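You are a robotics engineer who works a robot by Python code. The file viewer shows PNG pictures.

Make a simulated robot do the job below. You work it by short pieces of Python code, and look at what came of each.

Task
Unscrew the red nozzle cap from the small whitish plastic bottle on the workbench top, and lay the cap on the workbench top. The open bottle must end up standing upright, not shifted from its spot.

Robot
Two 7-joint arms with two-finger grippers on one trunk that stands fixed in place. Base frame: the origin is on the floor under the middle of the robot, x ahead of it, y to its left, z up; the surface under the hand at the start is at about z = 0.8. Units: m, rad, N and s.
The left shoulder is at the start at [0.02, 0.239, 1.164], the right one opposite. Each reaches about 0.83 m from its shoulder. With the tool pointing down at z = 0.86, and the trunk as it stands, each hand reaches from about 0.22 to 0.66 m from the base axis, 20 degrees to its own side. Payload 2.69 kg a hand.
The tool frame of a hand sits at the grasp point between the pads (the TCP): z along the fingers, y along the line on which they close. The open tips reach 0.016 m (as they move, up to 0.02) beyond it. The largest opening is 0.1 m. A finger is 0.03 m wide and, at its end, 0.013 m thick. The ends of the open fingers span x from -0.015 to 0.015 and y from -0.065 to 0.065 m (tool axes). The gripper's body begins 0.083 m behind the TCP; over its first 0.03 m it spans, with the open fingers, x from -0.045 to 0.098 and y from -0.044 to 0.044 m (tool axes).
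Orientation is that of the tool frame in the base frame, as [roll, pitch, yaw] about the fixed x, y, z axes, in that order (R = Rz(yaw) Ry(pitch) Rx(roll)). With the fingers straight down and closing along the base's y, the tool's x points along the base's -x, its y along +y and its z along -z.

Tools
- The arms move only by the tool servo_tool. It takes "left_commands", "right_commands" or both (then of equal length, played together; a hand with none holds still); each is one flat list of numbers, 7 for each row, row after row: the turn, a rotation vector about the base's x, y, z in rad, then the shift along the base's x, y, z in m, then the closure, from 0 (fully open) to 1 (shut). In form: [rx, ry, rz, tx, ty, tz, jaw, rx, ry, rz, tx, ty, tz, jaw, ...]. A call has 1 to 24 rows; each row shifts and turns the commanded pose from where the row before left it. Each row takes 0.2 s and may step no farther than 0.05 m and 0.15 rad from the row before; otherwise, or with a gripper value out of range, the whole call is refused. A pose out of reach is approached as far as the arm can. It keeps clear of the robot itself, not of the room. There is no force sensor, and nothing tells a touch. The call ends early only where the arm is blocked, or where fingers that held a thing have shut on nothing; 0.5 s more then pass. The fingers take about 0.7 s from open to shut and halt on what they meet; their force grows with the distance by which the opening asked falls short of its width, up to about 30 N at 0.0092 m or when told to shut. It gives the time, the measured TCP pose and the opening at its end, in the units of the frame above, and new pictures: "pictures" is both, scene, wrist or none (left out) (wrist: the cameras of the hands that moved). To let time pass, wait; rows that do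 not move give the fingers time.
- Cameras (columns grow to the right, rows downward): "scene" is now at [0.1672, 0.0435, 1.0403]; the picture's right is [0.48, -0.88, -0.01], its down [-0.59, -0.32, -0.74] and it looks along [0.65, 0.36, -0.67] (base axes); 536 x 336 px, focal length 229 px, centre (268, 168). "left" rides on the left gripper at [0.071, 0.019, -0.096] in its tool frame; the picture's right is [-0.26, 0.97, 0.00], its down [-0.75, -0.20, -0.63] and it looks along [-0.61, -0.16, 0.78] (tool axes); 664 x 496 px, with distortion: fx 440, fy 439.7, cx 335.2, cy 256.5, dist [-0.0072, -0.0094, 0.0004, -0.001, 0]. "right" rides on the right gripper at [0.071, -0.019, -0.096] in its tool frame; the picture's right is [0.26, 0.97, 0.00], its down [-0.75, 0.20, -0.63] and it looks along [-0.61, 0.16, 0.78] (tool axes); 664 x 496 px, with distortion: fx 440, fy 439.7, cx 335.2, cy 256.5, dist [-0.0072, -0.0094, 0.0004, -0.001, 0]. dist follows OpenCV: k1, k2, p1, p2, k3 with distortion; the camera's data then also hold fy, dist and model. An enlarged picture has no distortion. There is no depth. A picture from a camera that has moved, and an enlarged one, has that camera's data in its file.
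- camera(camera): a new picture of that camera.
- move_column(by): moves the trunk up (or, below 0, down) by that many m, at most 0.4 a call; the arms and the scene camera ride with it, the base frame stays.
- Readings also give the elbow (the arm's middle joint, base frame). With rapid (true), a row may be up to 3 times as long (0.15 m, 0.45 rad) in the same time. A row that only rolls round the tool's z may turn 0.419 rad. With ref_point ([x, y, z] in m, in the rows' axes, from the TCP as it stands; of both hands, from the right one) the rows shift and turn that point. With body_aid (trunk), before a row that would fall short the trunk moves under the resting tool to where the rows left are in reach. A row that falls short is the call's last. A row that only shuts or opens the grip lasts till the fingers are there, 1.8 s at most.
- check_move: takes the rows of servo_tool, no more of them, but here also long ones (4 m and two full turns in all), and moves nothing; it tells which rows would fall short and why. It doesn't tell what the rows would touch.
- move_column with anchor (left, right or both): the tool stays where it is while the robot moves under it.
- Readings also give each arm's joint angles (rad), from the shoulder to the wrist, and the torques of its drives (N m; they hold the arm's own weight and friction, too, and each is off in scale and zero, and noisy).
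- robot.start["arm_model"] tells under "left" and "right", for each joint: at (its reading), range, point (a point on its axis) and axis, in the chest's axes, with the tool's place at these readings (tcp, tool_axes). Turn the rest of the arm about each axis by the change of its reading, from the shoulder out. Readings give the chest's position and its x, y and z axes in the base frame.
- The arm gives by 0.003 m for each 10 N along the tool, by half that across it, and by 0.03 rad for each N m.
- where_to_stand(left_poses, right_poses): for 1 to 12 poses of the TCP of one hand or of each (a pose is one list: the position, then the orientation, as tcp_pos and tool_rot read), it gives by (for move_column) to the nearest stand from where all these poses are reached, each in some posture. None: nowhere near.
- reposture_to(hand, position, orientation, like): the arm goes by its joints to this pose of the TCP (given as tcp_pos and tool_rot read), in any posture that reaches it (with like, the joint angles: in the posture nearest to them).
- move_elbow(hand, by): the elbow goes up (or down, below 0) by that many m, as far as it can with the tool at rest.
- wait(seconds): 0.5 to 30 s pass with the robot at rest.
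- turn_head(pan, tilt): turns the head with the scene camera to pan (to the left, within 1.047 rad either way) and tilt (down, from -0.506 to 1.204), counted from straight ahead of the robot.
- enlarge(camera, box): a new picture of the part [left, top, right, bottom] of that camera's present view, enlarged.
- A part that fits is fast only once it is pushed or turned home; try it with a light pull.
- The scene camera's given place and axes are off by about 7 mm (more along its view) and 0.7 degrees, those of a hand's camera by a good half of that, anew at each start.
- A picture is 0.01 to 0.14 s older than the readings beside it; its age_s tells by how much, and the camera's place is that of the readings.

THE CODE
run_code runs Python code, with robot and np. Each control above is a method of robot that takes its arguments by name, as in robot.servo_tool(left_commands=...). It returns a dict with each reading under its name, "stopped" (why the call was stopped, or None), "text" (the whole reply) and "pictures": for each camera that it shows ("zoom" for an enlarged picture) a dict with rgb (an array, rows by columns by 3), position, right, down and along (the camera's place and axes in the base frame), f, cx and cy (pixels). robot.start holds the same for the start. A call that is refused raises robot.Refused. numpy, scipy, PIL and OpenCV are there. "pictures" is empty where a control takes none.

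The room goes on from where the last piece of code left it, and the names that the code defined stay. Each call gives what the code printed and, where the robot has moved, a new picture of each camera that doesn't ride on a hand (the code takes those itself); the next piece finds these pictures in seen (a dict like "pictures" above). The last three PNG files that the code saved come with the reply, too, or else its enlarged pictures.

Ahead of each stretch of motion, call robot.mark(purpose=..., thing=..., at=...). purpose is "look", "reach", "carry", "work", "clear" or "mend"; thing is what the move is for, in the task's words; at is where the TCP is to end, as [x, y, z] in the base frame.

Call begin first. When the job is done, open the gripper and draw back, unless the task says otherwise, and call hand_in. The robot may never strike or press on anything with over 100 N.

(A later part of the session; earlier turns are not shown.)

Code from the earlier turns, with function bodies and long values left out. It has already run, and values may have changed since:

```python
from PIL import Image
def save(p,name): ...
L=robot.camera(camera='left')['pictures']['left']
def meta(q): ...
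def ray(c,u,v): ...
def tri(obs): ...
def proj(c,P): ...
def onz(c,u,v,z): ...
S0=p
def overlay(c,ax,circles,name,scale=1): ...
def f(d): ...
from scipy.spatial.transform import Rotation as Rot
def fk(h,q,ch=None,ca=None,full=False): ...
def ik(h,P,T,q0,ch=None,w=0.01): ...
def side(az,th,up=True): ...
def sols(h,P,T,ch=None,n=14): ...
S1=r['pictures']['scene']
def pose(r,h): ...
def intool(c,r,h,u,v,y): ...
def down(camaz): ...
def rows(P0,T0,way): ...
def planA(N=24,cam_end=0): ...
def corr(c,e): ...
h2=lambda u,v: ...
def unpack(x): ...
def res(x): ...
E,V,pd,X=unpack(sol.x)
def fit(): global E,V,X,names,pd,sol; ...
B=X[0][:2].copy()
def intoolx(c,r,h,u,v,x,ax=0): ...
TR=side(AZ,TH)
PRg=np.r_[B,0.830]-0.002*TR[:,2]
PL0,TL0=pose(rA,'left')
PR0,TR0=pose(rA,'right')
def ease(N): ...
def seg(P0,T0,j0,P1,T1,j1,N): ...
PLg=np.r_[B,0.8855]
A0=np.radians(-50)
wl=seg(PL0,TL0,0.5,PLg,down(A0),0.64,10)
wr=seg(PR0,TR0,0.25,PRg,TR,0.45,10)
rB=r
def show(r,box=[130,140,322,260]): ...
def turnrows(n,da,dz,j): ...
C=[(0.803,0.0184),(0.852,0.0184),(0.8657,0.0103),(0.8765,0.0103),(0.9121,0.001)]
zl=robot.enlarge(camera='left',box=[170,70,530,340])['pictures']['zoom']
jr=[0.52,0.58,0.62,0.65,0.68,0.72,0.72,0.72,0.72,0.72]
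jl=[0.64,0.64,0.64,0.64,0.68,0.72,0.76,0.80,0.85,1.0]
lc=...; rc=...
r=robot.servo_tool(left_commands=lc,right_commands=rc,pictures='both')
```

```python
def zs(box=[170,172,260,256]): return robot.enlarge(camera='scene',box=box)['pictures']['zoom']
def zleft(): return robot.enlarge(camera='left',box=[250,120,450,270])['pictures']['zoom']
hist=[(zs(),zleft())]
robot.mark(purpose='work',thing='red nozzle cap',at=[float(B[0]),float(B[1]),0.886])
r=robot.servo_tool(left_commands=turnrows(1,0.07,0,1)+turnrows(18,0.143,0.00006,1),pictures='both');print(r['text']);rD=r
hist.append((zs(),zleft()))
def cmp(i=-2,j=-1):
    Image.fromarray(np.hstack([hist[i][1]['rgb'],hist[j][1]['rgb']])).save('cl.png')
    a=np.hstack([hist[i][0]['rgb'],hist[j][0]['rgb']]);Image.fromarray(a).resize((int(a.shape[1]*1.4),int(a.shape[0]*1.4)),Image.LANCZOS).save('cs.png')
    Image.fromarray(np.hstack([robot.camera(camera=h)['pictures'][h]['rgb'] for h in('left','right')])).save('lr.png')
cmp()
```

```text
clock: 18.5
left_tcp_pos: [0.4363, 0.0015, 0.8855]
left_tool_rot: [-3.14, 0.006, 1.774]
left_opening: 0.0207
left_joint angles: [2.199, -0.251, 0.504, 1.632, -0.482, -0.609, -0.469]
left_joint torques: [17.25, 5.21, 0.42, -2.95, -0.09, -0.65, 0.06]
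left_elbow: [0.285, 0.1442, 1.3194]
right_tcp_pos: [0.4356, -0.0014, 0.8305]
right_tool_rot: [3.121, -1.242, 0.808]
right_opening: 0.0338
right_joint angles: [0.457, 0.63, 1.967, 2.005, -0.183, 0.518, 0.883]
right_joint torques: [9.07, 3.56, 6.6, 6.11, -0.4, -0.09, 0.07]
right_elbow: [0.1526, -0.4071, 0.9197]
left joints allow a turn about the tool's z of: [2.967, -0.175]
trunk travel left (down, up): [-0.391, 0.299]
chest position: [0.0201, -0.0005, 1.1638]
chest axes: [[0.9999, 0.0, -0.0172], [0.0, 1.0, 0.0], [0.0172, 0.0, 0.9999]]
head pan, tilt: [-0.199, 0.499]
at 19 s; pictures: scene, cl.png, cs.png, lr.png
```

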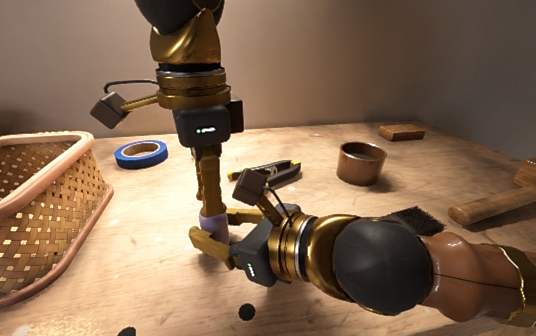

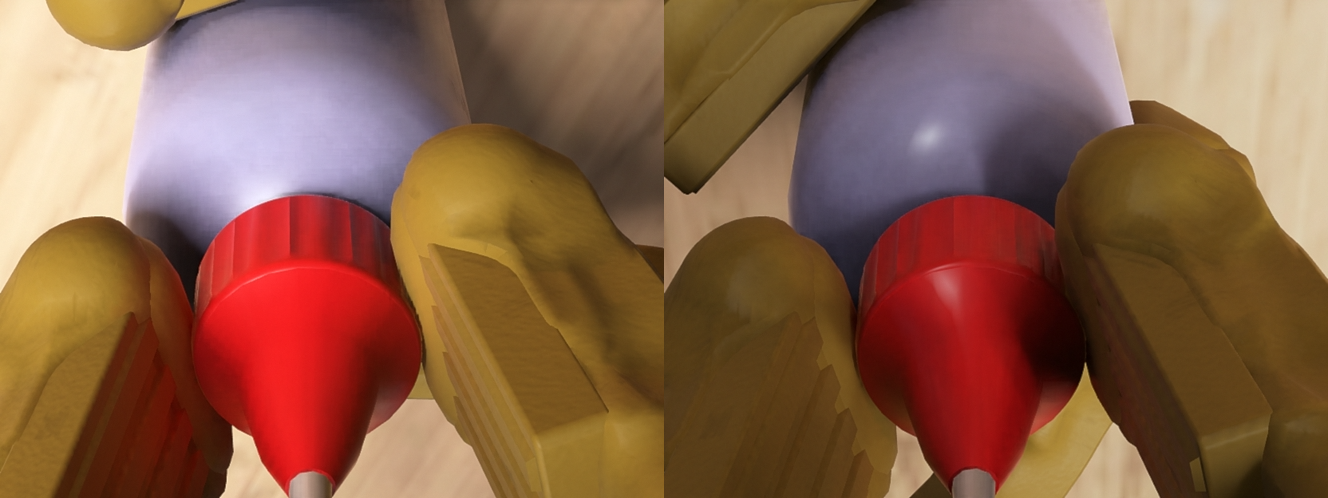

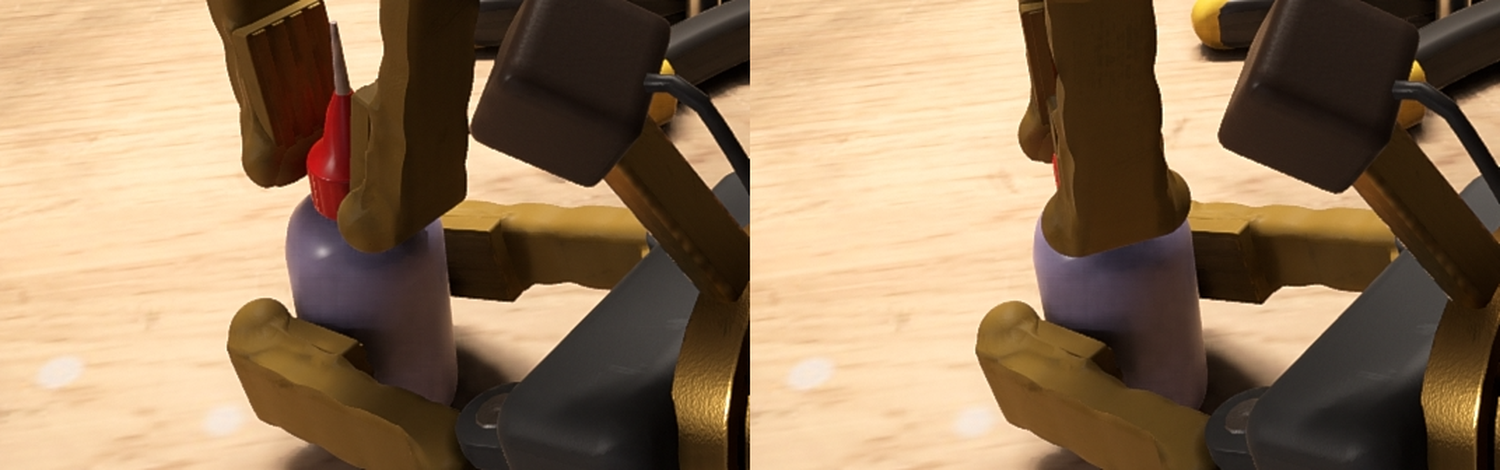

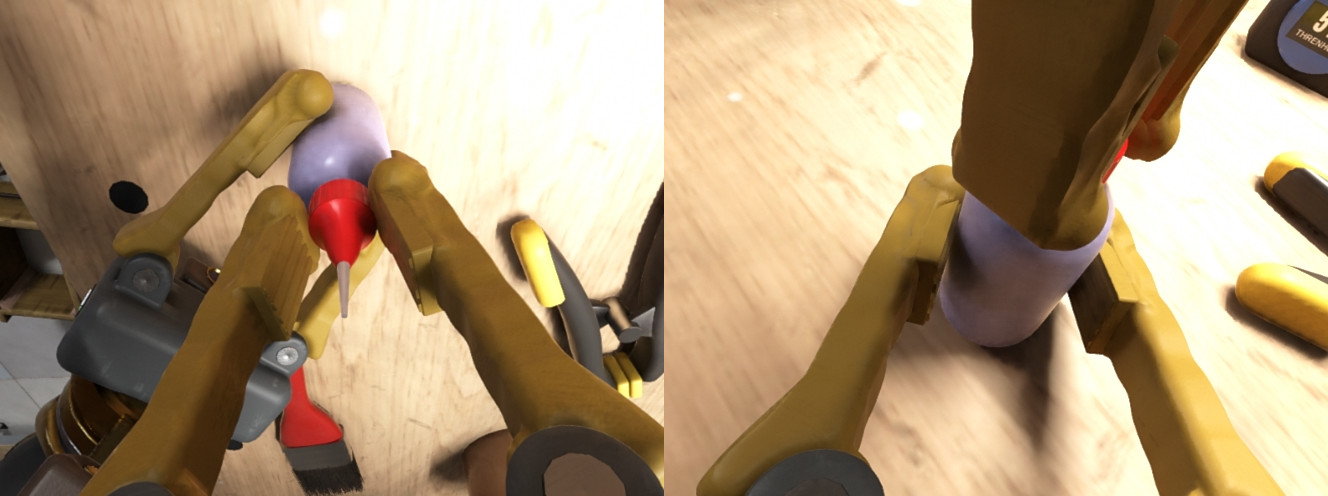

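```python
from scipy.spatial import cKDTree
def box(lo,hi,n=9):
    return np.stack(np.meshgrid(*[np.linspace(a,b,n) for a,b in zip(lo,hi)]),-1).reshape(-1,3)
def handpts(h):
    sg=1 if h=='left' else -1
    M=np.array([[-0.26*sg,0.97,0],[-0.75,-0.2*sg,-0.63],[-0.61,-0.16*sg,0.78]])
    cam=box([-.0135,-.0135,-.028],[.0135,.0135,0])@M+[0.071,0.019*sg,-0.096]
    rest=[box([-.026,-.045,-.13],[.026,.045,-.083],13),box([-.045,-.018,-.12],[0,.018,-.082])]
    for g in(1,-1):
        f=box([-.015,0,-.076],[.015,1,0.019],15);t=(f[:,2]+.076)/.095;f[:,1]=g*(0.049-0.022*t-0.015*f[:,1]);rest.append(f)
    return cam,np.vstack(rest)
PR,TRm=pose(rD,'right');PLm,_=pose(rD,'left')
rc_,rr_=handpts('right');tree=cKDTree(np.vstack([rc_,rr_[:2900]])@TRm.T+PR);lc_,lr_=handpts('left')
for a in[-50]+list(range(100,300,10)):
    T=down(np.radians(a));print(a,tree.query(lc_@T.T+PLm)[0].min().round(4),tree.query(lr_@T.T+PLm)[0].min().round(4))
print(robot.check_move(left_commands=turnrows(24,0.143,0.00006,1))['text'])
```

```text
-50 0.0818 0.0144
100 0.1167 0.014
110 0.11 0.0121
120 0.1024 0.014
130 0.094 0.0144
140 0.0849 0.0131
150 0.0752 0.0125
160 0.0644 0.0174
170 0.0523 0.0246
180 0.0395 0.0315
190 0.0272 0.0371
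200 0.0188 0.0415
210 0.0161 0.0432
220 0.0152 0.0437
230 0.0146 0.0422
240 0.015 0.0351
250 0.0198 0.0286
260 0.0307 0.0229
270 0.0421 0.018
280 0.0529 0.014
290 0.063 0.0121
every row is in reach
at 19 s; pictures: scene
```

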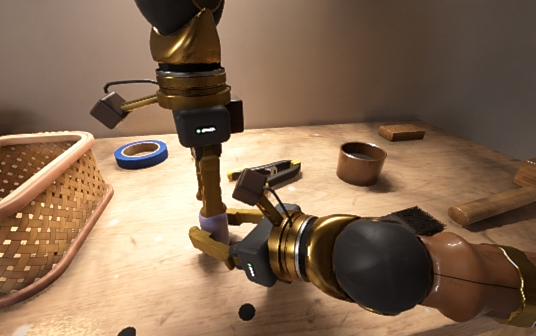

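```python
robot.mark(purpose='work',thing='red nozzle cap',at=[float(B[0]),float(B[1]),0.887])
r=robot.servo_tool(left_commands=turnrows(11,0.143,0.00007,1),pictures='both');print(r['text']);rE=r
hist.append((zs(),zleft()));cmp()
```

```text
clock: 21.3
left_tcp_pos: [0.4371, 0.0008, 0.8865]
left_tool_rot: [3.141, -0.005, -2.939]
left_opening: 0.0207
left_joint angles: [2.215, -0.281, 0.475, 1.625, -0.4, -0.604, 1.042]
left_joint torques: [17.01, 5.25, -0.01, -2.97, -0.08, -0.76, 0.06]
left_elbow: [0.2799, 0.1395, 1.3273]
right_tcp_pos: [0.4356, -0.0014, 0.8306]
right_tool_rot: [3.13, -1.239, 0.8]
right_opening: 0.0338
right_joint angles: [0.457, 0.63, 1.969, 2.005, -0.182, 0.517, 0.885]
right_joint torques: [9.04, 3.7, 6.67, 5.57, -0.35, -0.02, 0.01]
right_elbow: [0.1521, -0.4077, 0.9191]
left joints allow a turn about the tool's z of: [4.538, 0.0]
trunk travel left (down, up): [-0.391, 0.299]
chest position: [0.0201, -0.0005, 1.1637]
chest axes: [[0.9999, 0.0, -0.0173], [0.0, 1.0, 0.0], [0.0173, 0.0, 0.9999]]
head pan, tilt: [-0.199, 0.499]
at 21 s; pictures: scene, cl.png, cs.png, lr.png
```

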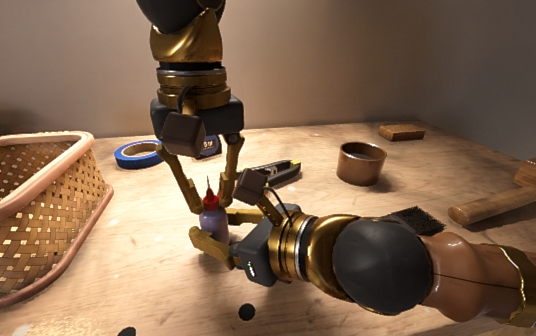

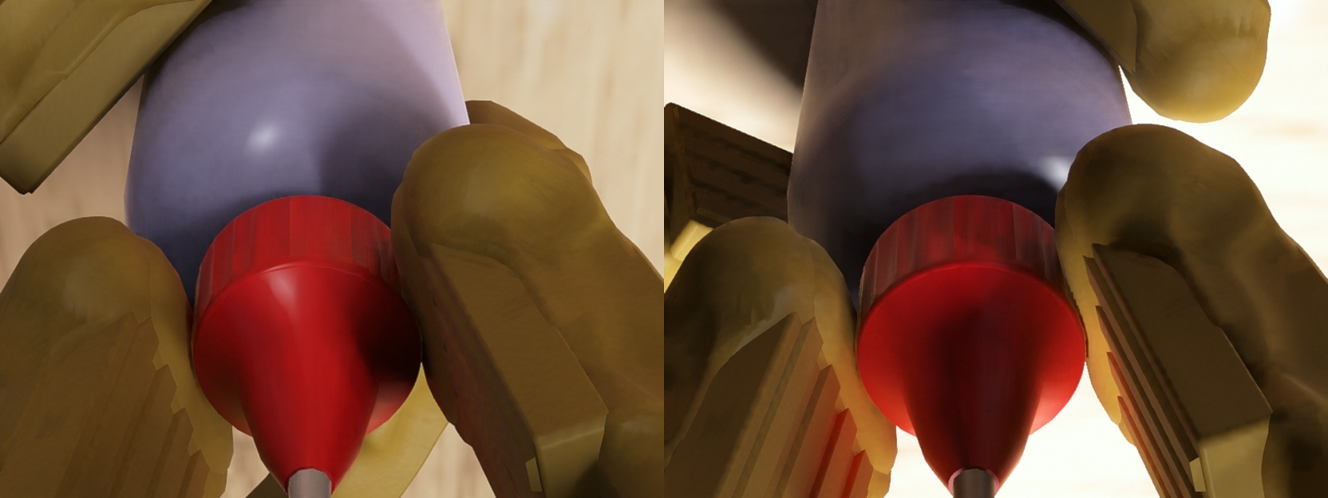

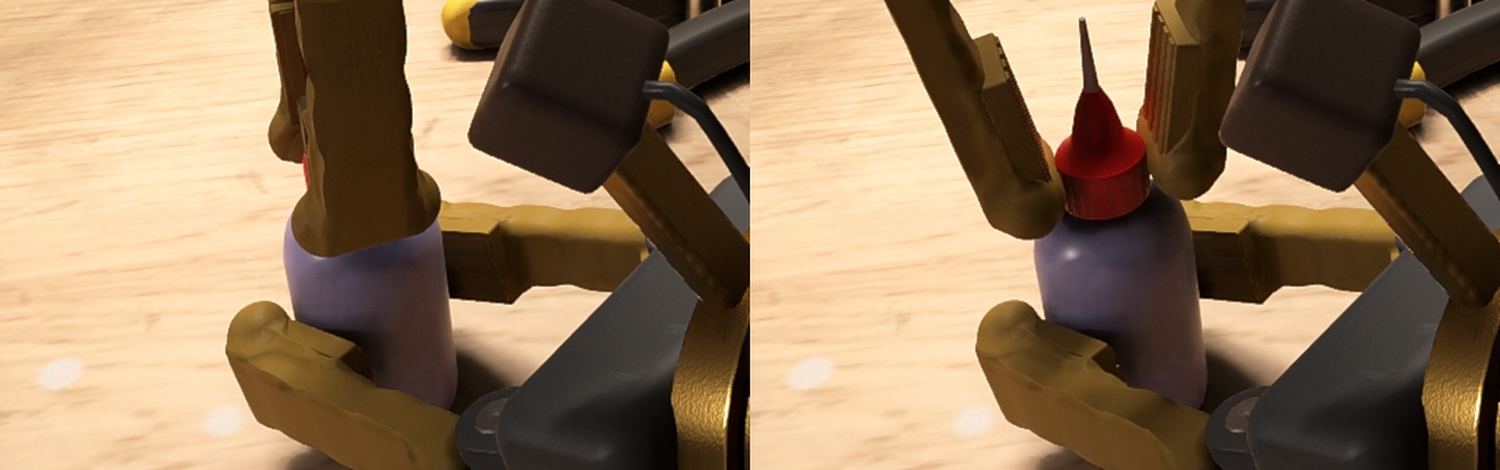

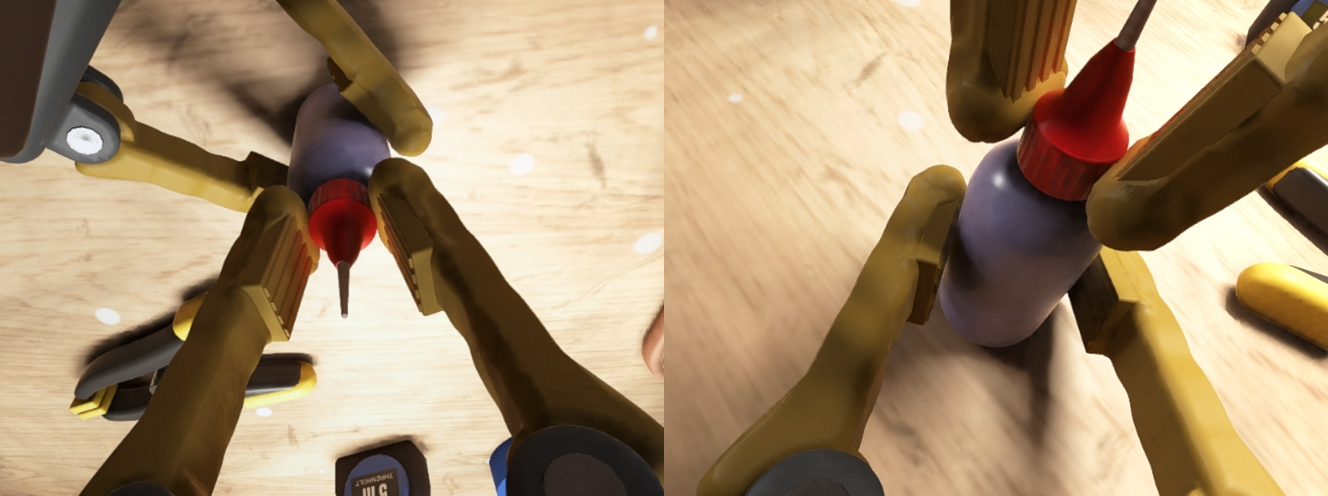

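```python
def zright(): return robot.enlarge(camera='right',box=[240,110,560,350])['pictures']['zoom']
zrE=zright()
robot.mark(purpose='work',thing='red nozzle cap',at=[float(B[0]),float(B[1]),0.888])
r=robot.servo_tool(left_commands=turnrows(11,0.143,0.00009,1)+turnrows(1,0.1,0.00007,1),pictures='both');print(r['text']);rF=r
hist.append((zs(),zleft()));cmp();zrF=zright()
```

```text
clock: 24.3
left_tcp_pos: [0.4379, 0.0005, 0.8887]
left_tool_rot: [3.138, 0.004, -1.268]
left_opening: 0.0207
left_joint angles: [2.218, -0.286, 0.475, 1.625, -0.4, -0.607, 2.714]
left_joint torques: [17.41, 5.59, 1.04, -4.13, 0.09, -0.58, 0.05]
left_elbow: [0.2796, 0.131, 1.3284]
right_tcp_pos: [0.4353, -0.0015, 0.8313]
right_tool_rot: [3.132, -1.242, 0.795]
right_opening: 0.0331
right_joint angles: [0.457, 0.632, 1.969, 2.007, -0.182, 0.515, 0.885]
right_joint torques: [8.8, 3.39, 5.66, 5.44, -0.13, -0.11, -0.01]
right_elbow: [0.1521, -0.4077, 0.9191]
left joints allow a turn about the tool's z of: [6.109, 0.0]
trunk travel left (down, up): [-0.391, 0.299]
chest position: [0.0201, -0.0006, 1.164]
chest axes: [[0.9999, 0.0, -0.0172], [0.0, 1.0, 0.0001], [0.0172, -0.0001, 0.9999]]
head pan, tilt: [-0.199, 0.499]
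at 24 s; pictures: scene, cl.png, cs.png, lr.png
```

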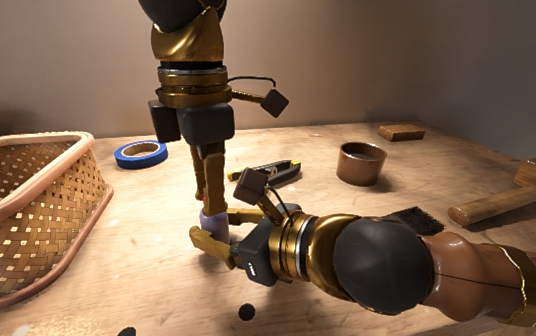

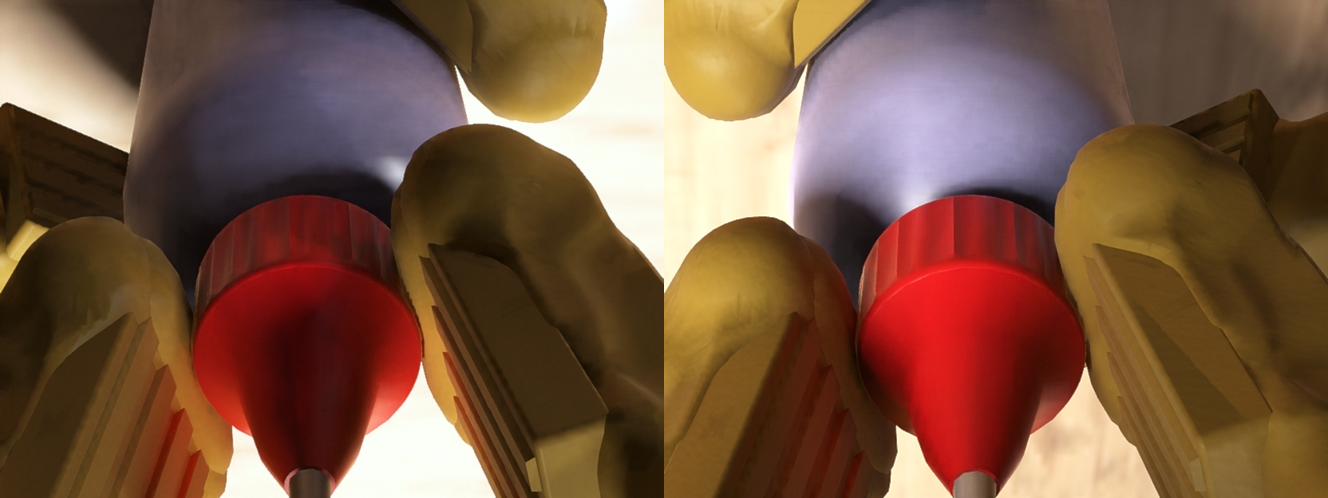

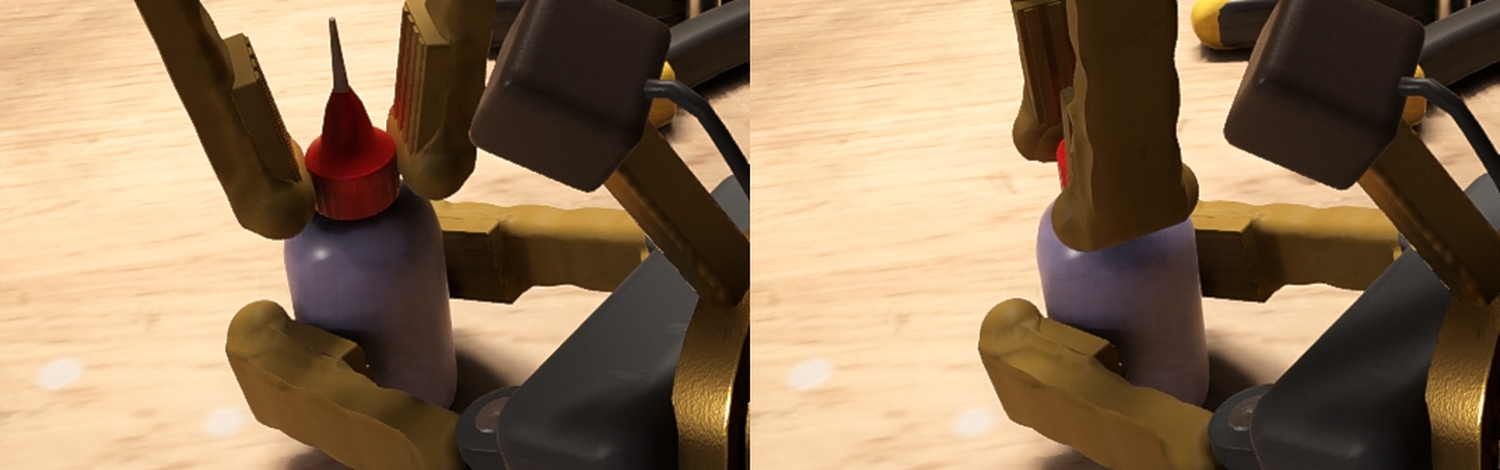

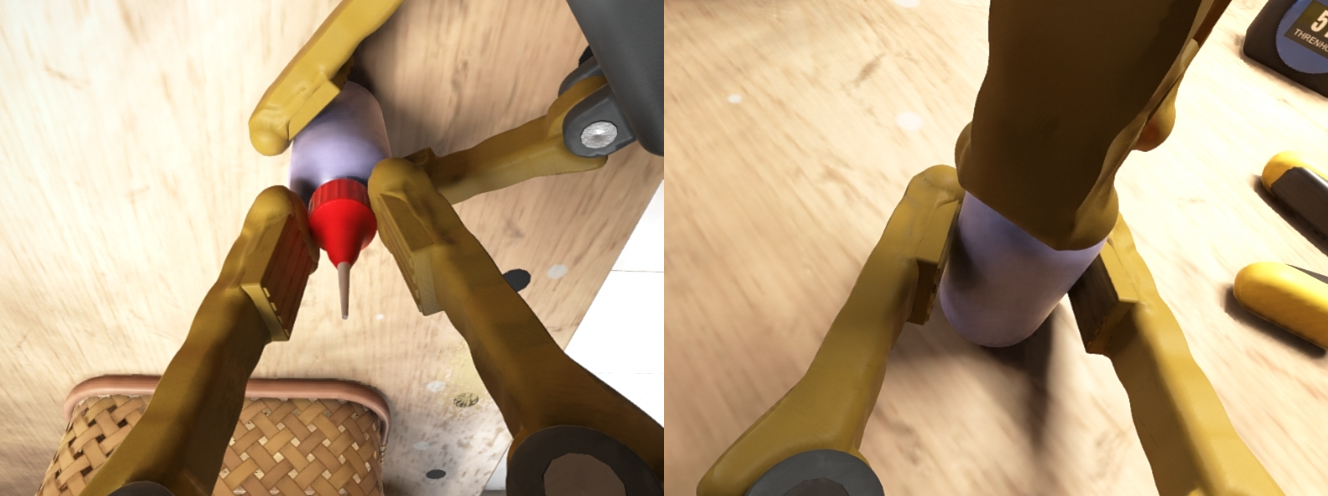

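```python
robot.mark(purpose='work',thing='red nozzle cap',at=[float(B[0]),float(B[1]),0.8915])
r=robot.servo_tool(left_commands=turnrows(2,0,0.0015,1),pictures='both');print(r['text']);rG=r
hist.append((zs(),zleft()));cmp();zrG=zright()
```

```text
clock: 25.2
left_tcp_pos: [0.4366, 0.0007, 0.8886]
left_tool_rot: [3.138, 0.004, -1.268]
left_opening: 0.0207
left_joint angles: [2.222, -0.286, 0.476, 1.627, -0.398, -0.609, 2.712]
left_joint torques: [18.7, 5.74, 1.35, -4.73, 0.09, -0.65, 0.06]
left_elbow: [0.2803, 0.134, 1.3296]
right_tcp_pos: [0.4345, -0.0019, 0.8337]
right_tool_rot: [3.132, -1.243, 0.799]
right_opening: 0.0331
right_joint angles: [0.459, 0.632, 1.969, 2.011, -0.182, 0.518, 0.885]
right_joint torques: [7.3, 4.56, 4.38, 3.84, 0.12, 0.23, 0.02]
right_elbow: [0.1499, -0.405, 0.9227]
left joints allow a turn about the tool's z of: [6.109, 0.0]
trunk travel left (down, up): [-0.391, 0.299]
chest position: [0.0201, -0.0005, 1.164]
chest axes: [[0.9999, 0.0, -0.0173], [0.0, 1.0, 0.0], [0.0173, 0.0, 0.9999]]
head pan, tilt: [-0.199, 0.499]
at 25 s; pictures: scene, cl.png, cs.png, lr.png
```

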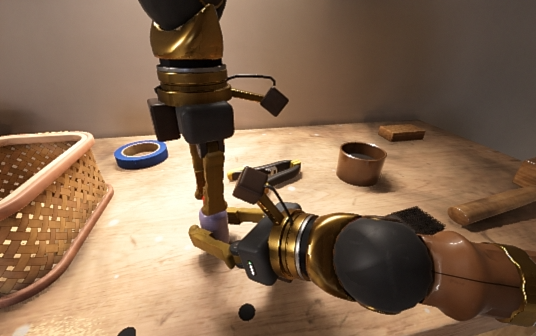

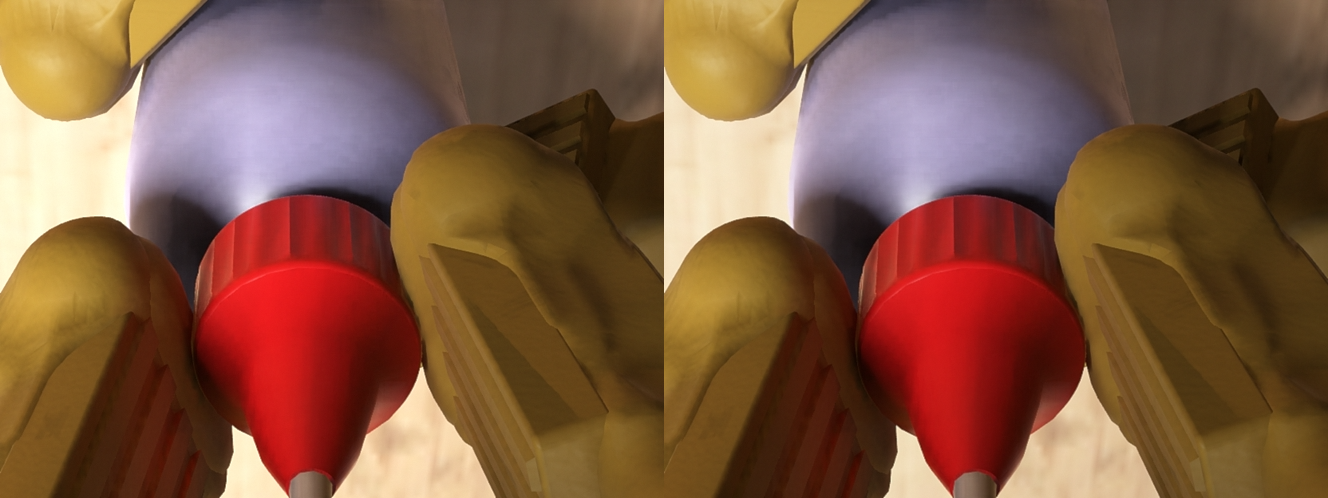

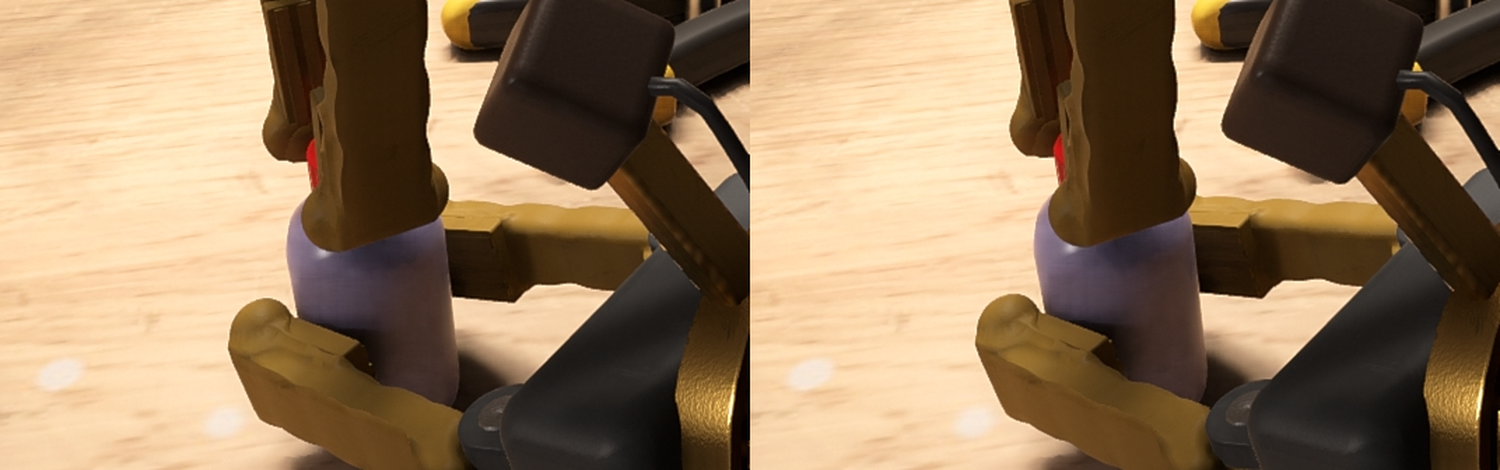

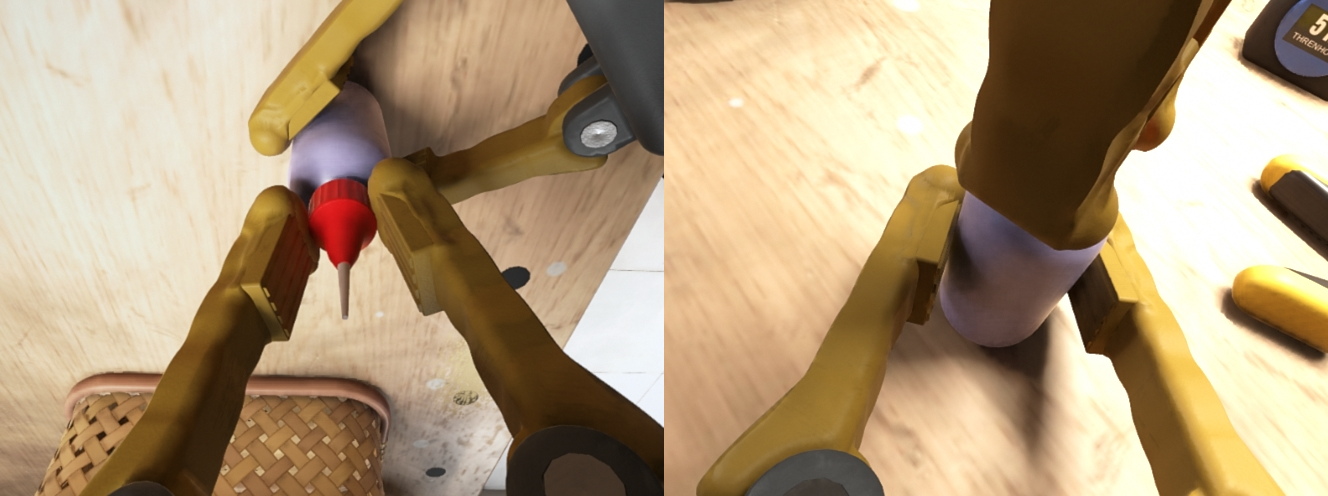

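```python
robot.mark(purpose='reach',thing='red nozzle cap',at=[float(B[0]),float(B[1]),0.8875])
lc=turnrows(1,0,-0.0032,1)+turnrows(1,0,0,0.68)+turnrows(1,-0.2,0,0.68)+turnrows(14,-0.39,0,0.68)+turnrows(1,-0.22,0,0.68)
r=robot.servo_tool(left_commands=lc,pictures='both');print(r['text']);rH=r
hist.append((zs(),zleft()));show(r)
```

```text
clock: 29.7
left_tcp_pos: [0.4364, 0.0006, 0.8882]
left_tool_rot: [-3.141, 0.004, -0.866]
left_opening: 0.032
left_joint angles: [1.768, 0.162, 1.129, 1.628, -1.4, -1.159, -2.62]
left_joint torques: [17.22, 2.2, 5.45, -0.74, -0.01, -0.15, -0.02]
left_elbow: [0.3356, 0.2651, 1.2136]
right_tcp_pos: [0.4346, -0.0013, 0.8298]
right_tool_rot: [3.131, -1.237, 0.794]
right_opening: 0.0331
right_joint angles: [0.456, 0.632, 1.969, 2.005, -0.182, 0.517, 0.885]
right_joint torques: [10.02, 1.93, 5.8, 7.35, -0.35, -0.53, -0.01]
right_elbow: [0.1522, -0.4073, 0.92]
left joints allow a turn about the tool's z of: [0.349, -6.109]
trunk travel left (down, up): [-0.391, 0.299]
chest position: [0.02, -0.0005, 1.1641]
chest axes: [[0.9999, 0.0, -0.0172], [0.0, 1.0, 0.0], [0.0172, 0.0, 0.9999]]
head pan, tilt: [-0.199, 0.499]
at 30 s; pictures: scene, l.png, r.png, s.png
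```

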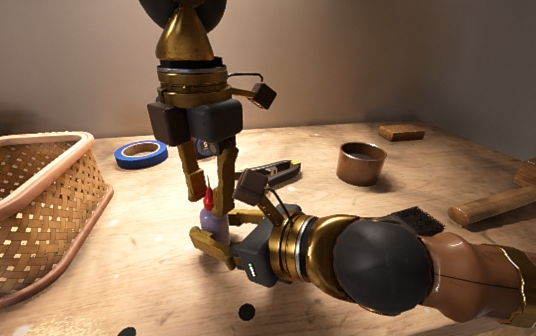

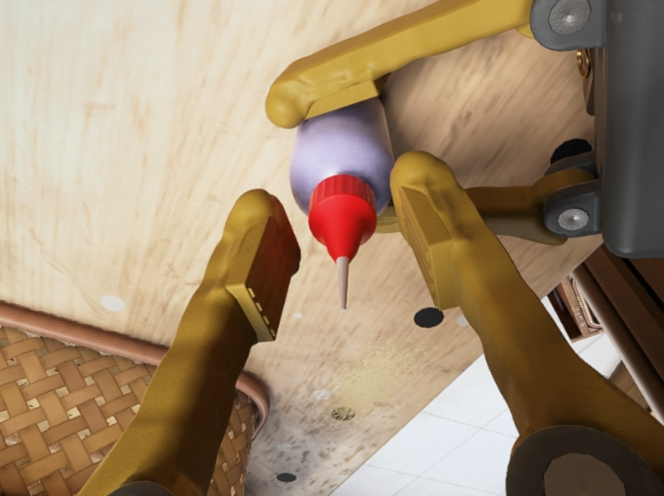

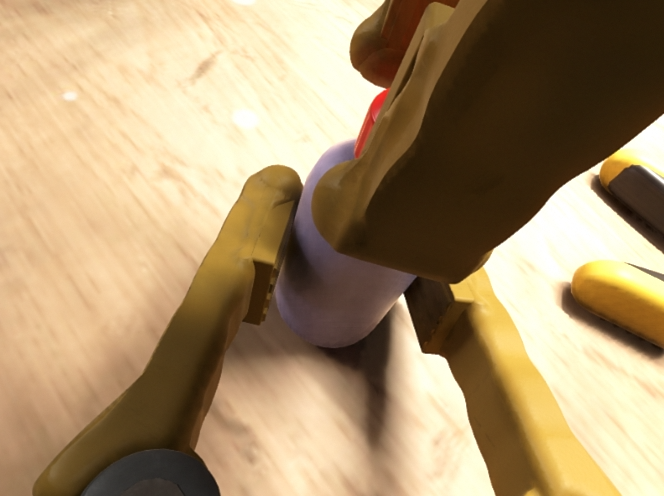

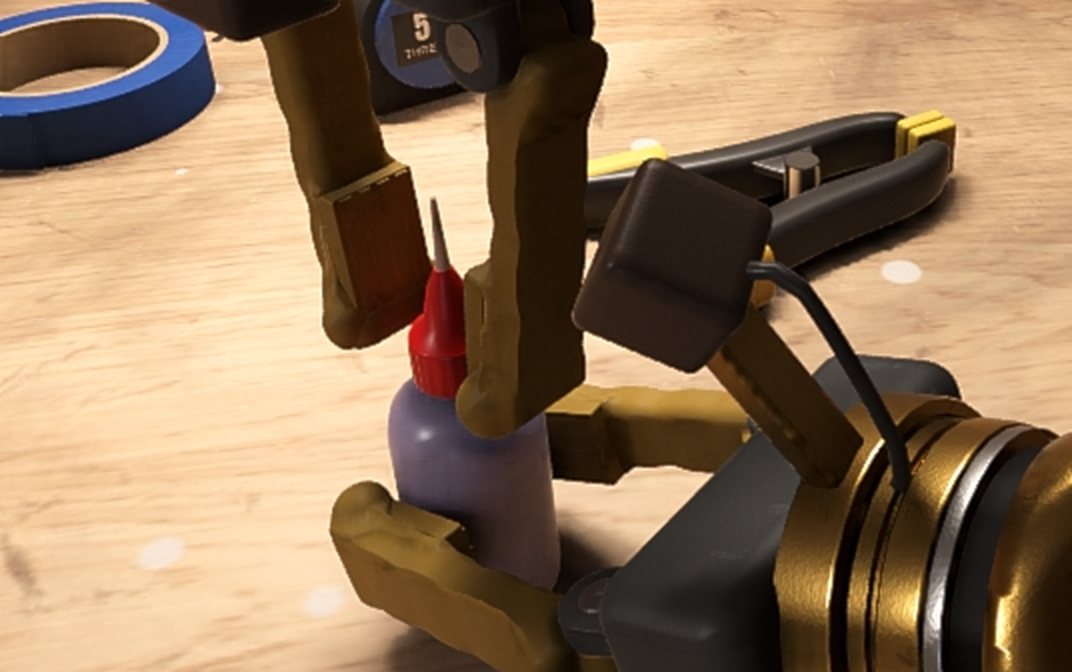

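```python
robot.mark(purpose='work',thing='red nozzle cap',at=[float(B[0]),float(B[1]),0.889])
lc=[0,0,0,0.0005,-0.0005,-0.0013,0.73]+turnrows(1,0,0,0.78)+turnrows(1,0,0,0.83)+turnrows(1,0,0,1)+turnrows(1,0.08,0,1)+turnrows(14,0.147,0.00005,1)
r=robot.servo_tool(left_commands=lc);print(r['text'])
if not r['stopped']:
    r=robot.servo_tool(left_commands=turnrows(14,0.147,0.00015,1),pictures='both');print(r['text'])
rI=r
hist.append((zs(),zleft()));cmp(2,-1);zrI=zright()
Image.fromarray(np.hstack([zrE['rgb'],zrI['rgb']])).save('lr.png')
```

```text
clock: 34.7
left_tcp_pos: [0.4378, 0.0006, 0.8879]
left_tool_rot: [-3.139, -0.002, 1.271]
left_opening: 0.02
left_joint angles: [1.88, 0.099, 0.983, 1.625, -1.258, -1.023, -0.522]
left_joint torques: [19.04, 2.64, 5.1, -2.43, -0.45, -0.28, 0.07]
left_elbow: [0.3337, 0.2488, 1.2481]
right_tcp_pos: [0.4365, -0.001, 0.8305]
right_tool_rot: [3.126, -1.239, 0.801]
right_opening: 0.0331
right_joint angles: [0.457, 0.63, 1.969, 2.005, -0.182, 0.517, 0.885]
right_joint torques: [8.31, 2.2, 5.14, 6.87, -0.1, -0.34, 0.02]
right_elbow: [0.1517, -0.406, 0.9213]
left joints allow a turn about the tool's z of: [2.443, -3.84]
trunk travel left (down, up): [-0.391, 0.299]
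chest position: [0.0202, -0.0005, 1.1637]
chest axes: [[0.9999, 0.0, -0.0173], [0.0, 1.0, 0.0], [0.0173, 0.0, 0.9999]]
head pan, tilt: [-0.199, 0.499]
clock: 38.1
left_tcp_pos: [0.4379, 0.0021, 0.8896]
left_tool_rot: [-3.135, -0.002, -2.954]
left_opening: 0.02
left_joint angles: [2.059, -0.047, 0.742, 1.634, -0.955, -0.792, 1.398]
left_joint torques: [16.8, 3.3, 2.81, -2.57, -0.05, -0.31, 0.06]
left_elbow: [0.3149, 0.2014, 1.2965]
right_tcp_pos: [0.436, -0.001, 0.8303]
right_tool_rot: [3.131, -1.239, 0.796]
right_opening: 0.0331
right_joint angles: [0.457, 0.63, 1.969, 2.005, -0.182, 0.517, 0.885]
right_joint torques: [9.61, 2.76, 4.91, 7.27, -0.06, -0.31, -0.01]
right_elbow: [0.1523, -0.4043, 0.9223]
left joints allow a turn about the tool's z of: [4.538, -1.745]
trunk travel left (down, up): [-0.391, 0.299]
chest position: [0.02, -0.0005, 1.1641]
chest axes: [[0.9999, 0.0, -0.0172], [0.0, 1.0, 0.0], [0.0172, 0.0, 0.9999]]
head pan, tilt: [-0.199, 0.499]
at 38 s; pictures: scene, cl.png, cs.png, lr.png
```

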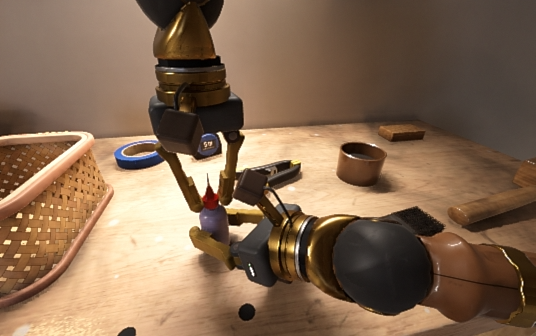

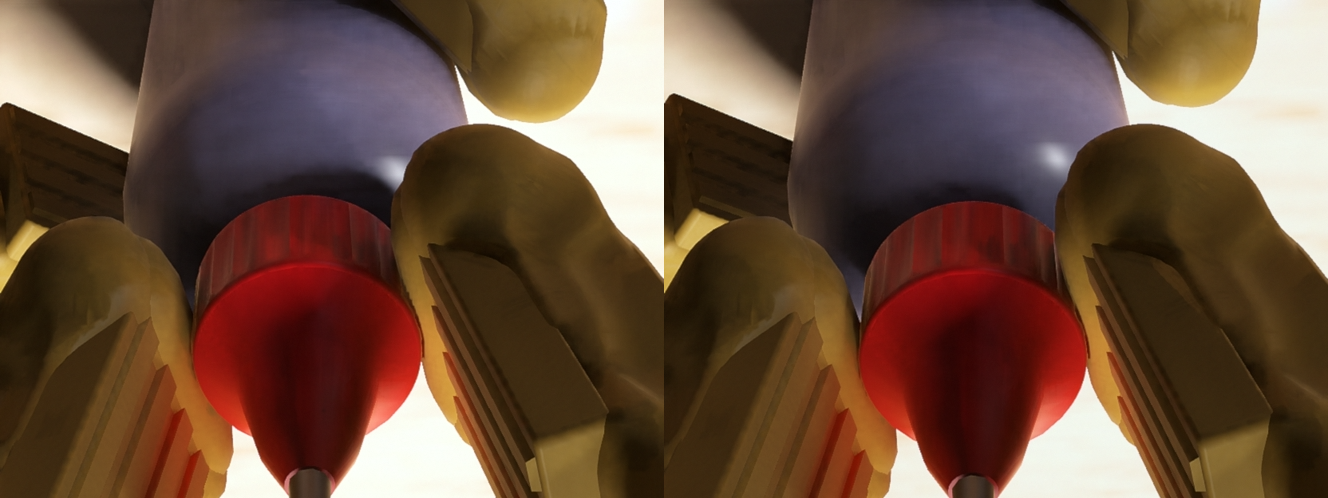

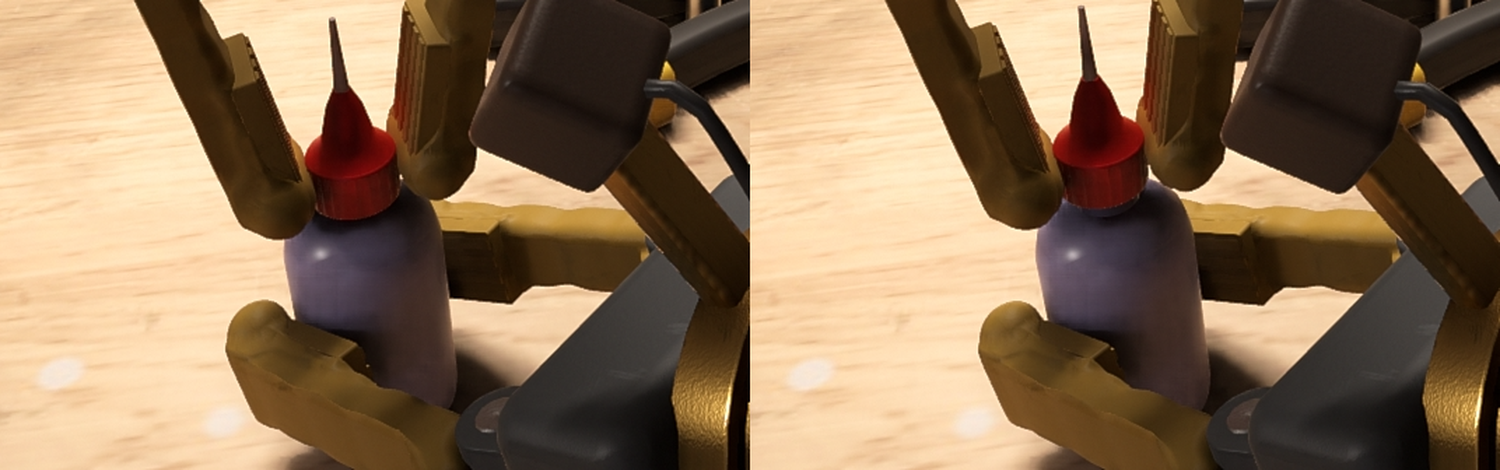

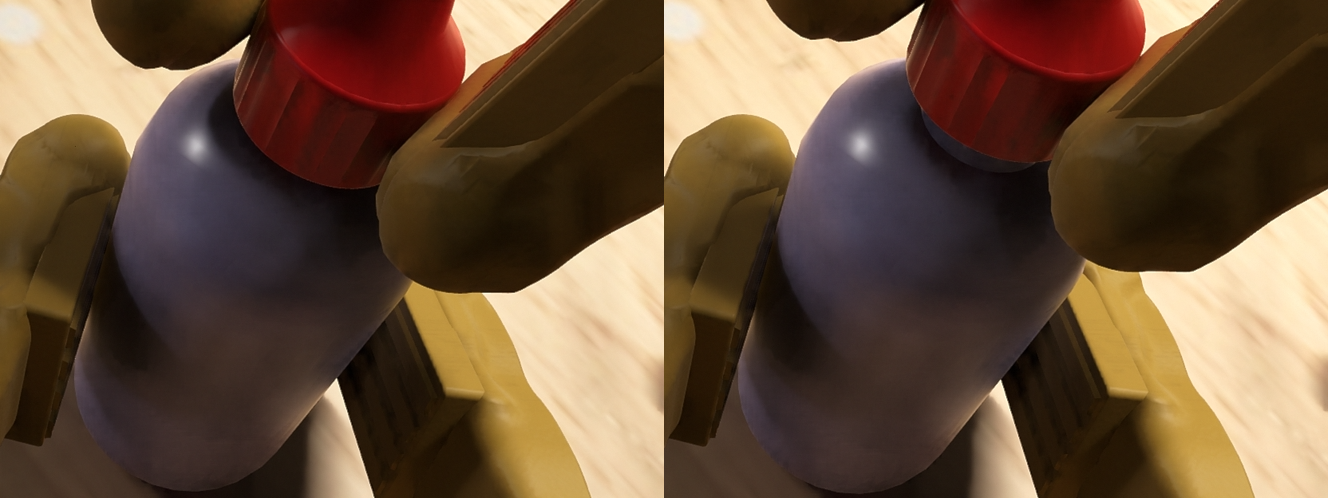

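```python
robot.mark(purpose='carry',thing='red nozzle cap',at=[0.43,0.085,0.8205])
r=robot.servo_tool(left_commands=turnrows(2,0,0.002,1),pictures='both');print(r['text']);rJ=r
hist.append((zs(),zleft()));cmp();zrJ=zright()
Image.fromarray(np.hstack([zrI['rgb'],zrJ['rgb']])).save('lr.png')
cL=corr(L,E[0]);cS=corr(S0,E[2]);cS1=corr(S1,E[2])
for z in(0.90,0.92,0.94):
    print(z,onz(cL,335,0,z),onz(cL,388,230,z),'|',onz(cS1,*h2(20,440),z),onz(cS1,*h2(188,285),z))
```

```text
clock: 38.9
left_tcp_pos: [0.4373, 0.002, 0.8929]
left_tool_rot: [-3.138, -0.002, -2.955]
left_opening: 0.02
left_joint angles: [2.068, -0.044, 0.745, 1.637, -0.951, -0.798, 1.395]
left_joint torques: [17.07, 4.39, 3.31, -2.39, -0.04, -0.41, 0.02]
left_elbow: [0.3154, 0.2046, 1.2979]
right_tcp_pos: [0.436, -0.0009, 0.8303]
right_tool_rot: [3.131, -1.237, 0.798]
right_opening: 0.0331
right_joint angles: [0.457, 0.63, 1.967, 2.005, -0.182, 0.517, 0.885]
right_joint torques: [8.69, 2.06, 6.04, 6.54, -0.36, -0.39, 0.01]
right_elbow: [0.1523, -0.4043, 0.9223]
left joints allow a turn about the tool's z of: [4.538, -1.745]
trunk travel left (down, up): [-0.391, 0.299]
chest position: [0.02, -0.0005, 1.164]
chest axes: [[0.9999, 0.0, -0.0172], [0.0, 1.0, 0.0], [0.0172, 0.0, 0.9999]]
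head pan, tilt: [-0.199, 0.499]
0.9 [0.4486 0.1855 0.9   ] [0.5999 0.1845 0.9   ] | [0.4106 0.19   0.9   ] [0.6053 0.1942 0.9   ]
0.92 [0.4456 0.1863 0.92  ] [0.5853 0.1853 0.92  ] | [0.3832 0.1632 0.92  ] [0.5533 0.1669 0.92  ]
0.94 [0.4427 0.187  0.94  ] [0.5707 0.1861 0.94  ] | [0.3558 0.1365 0.94  ] [0.5012 0.1396 0.94  ]
at 39 s; pictures: scene, cl.png, cs.png, lr.png
```

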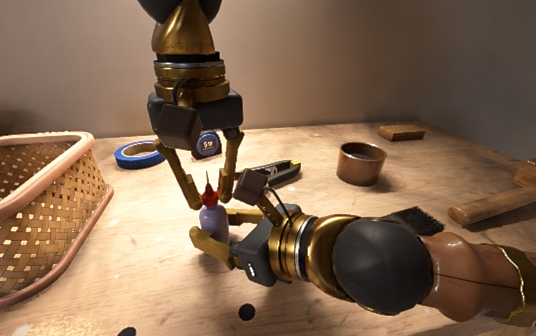

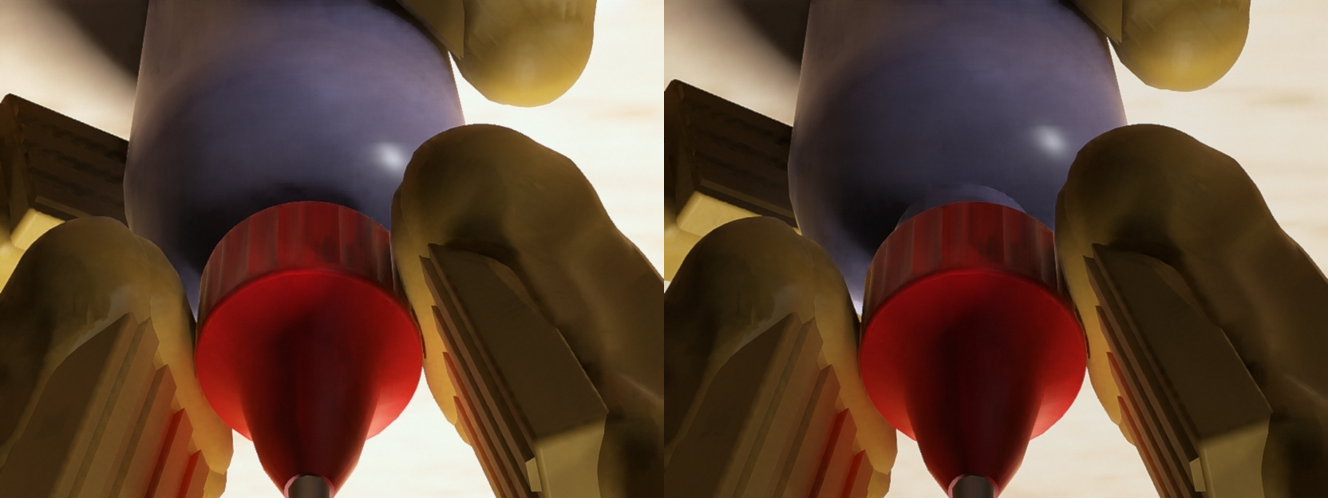

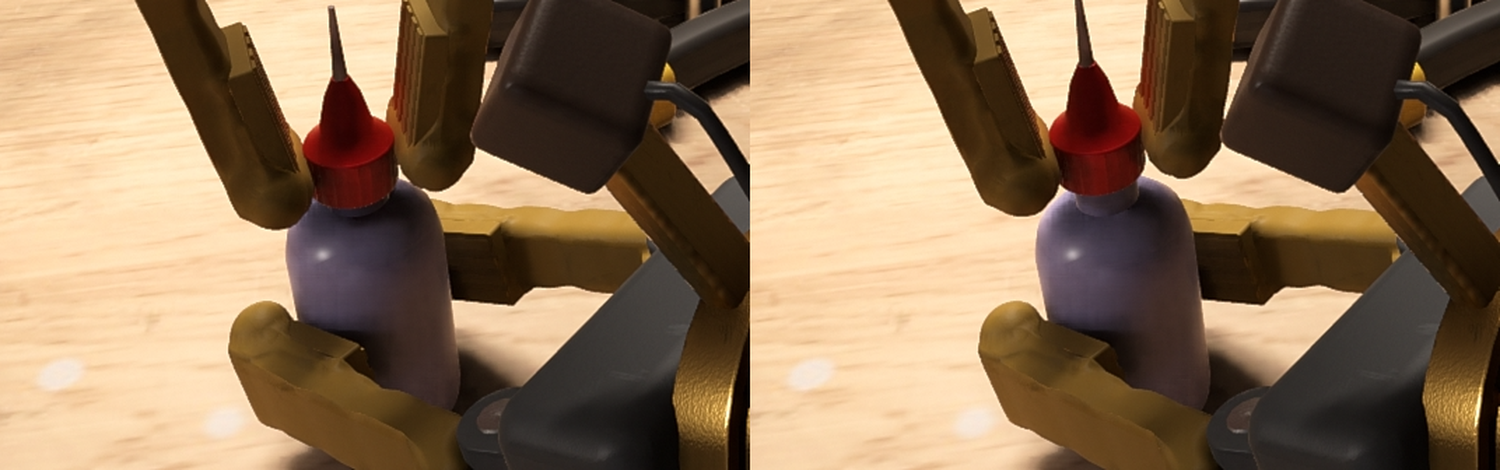

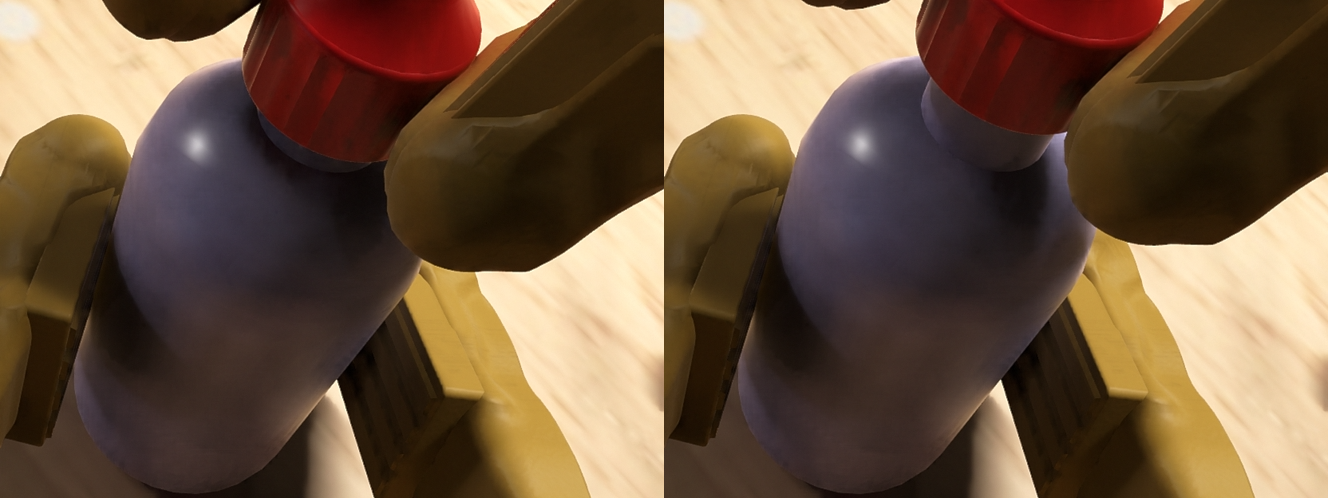

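```python
from scipy.interpolate import PchipInterpolator
P0,T0=pose(rJ,'left');PP=np.array([0.478,0.095,0.8245])
K=np.array([P0,P0+[0,0,0.012],P0+[0.004,0.01,0.026],[0.458,0.05,0.921],[0.475,0.088,0.895],[*PP[:2],0.855],[*PP[:2],0.832],PP])
tk=[0,2,4,7,10,13,16,18];Q=PchipInterpolator(tk,K)(np.arange(1,19))
wl=[(q,T0,1) for q in Q]
print(robot.check_move(left_commands=rows(P0,T0,wl))['text'])
robot.mark(purpose='carry',thing='red nozzle cap',at=[0.478,0.095,0.8195])
r=robot.servo_tool(left_commands=rows(P0,T0,wl),pictures='both');print(r['text']);rK=r
show(r,[80,165,256,275]);zlK=robot.enlarge(camera='left',box=[230,150,470,330])['pictures']['zoom'];save(zlK,'l.png')
print(fk('left',r['left_joint angles'])[0])
```

```text
every row is in reach
clock: 42.9
left_tcp_pos: [0.4773, 0.0946, 0.8264]
left_tool_rot: [3.14, -0.001, -2.955]
left_opening: 0.02
left_joint angles: [1.918, 0.117, 0.611, 1.571, -1.059, -0.721, 1.234]
left_joint torques: [17.16, 1.47, 3.22, -2.67, -0.08, -0.11, 0.04]
left_elbow: [0.3314, 0.257, 1.2506]
right_tcp_pos: [0.4358, -0.0016, 0.8308]
right_tool_rot: [3.134, -1.239, 0.794]
right_opening: 0.0331
right_joint angles: [0.456, 0.63, 1.969, 2.004, -0.183, 0.515, 0.885]
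right_joint torques: [9.93, 1.63, 6.17, 7.4, -0.44, -0.56, -0.04]
right_elbow: [0.1535, -0.4075, 0.9236]
left joints allow a turn about the tool's z of: [4.189, -2.443]
trunk travel left (down, up): [-0.391, 0.299]
chest position: [0.0201, -0.0007, 1.1646]
chest axes: [[0.9999, 0.0, -0.0172], [0.0, 1.0, 0.0], [0.0172, 0.0, 0.9999]]
head pan, tilt: [-0.199, 0.499]
[0.478  0.0935 0.8254]
at 43 s; pictures: scene, r.png, s.png, l.png
```

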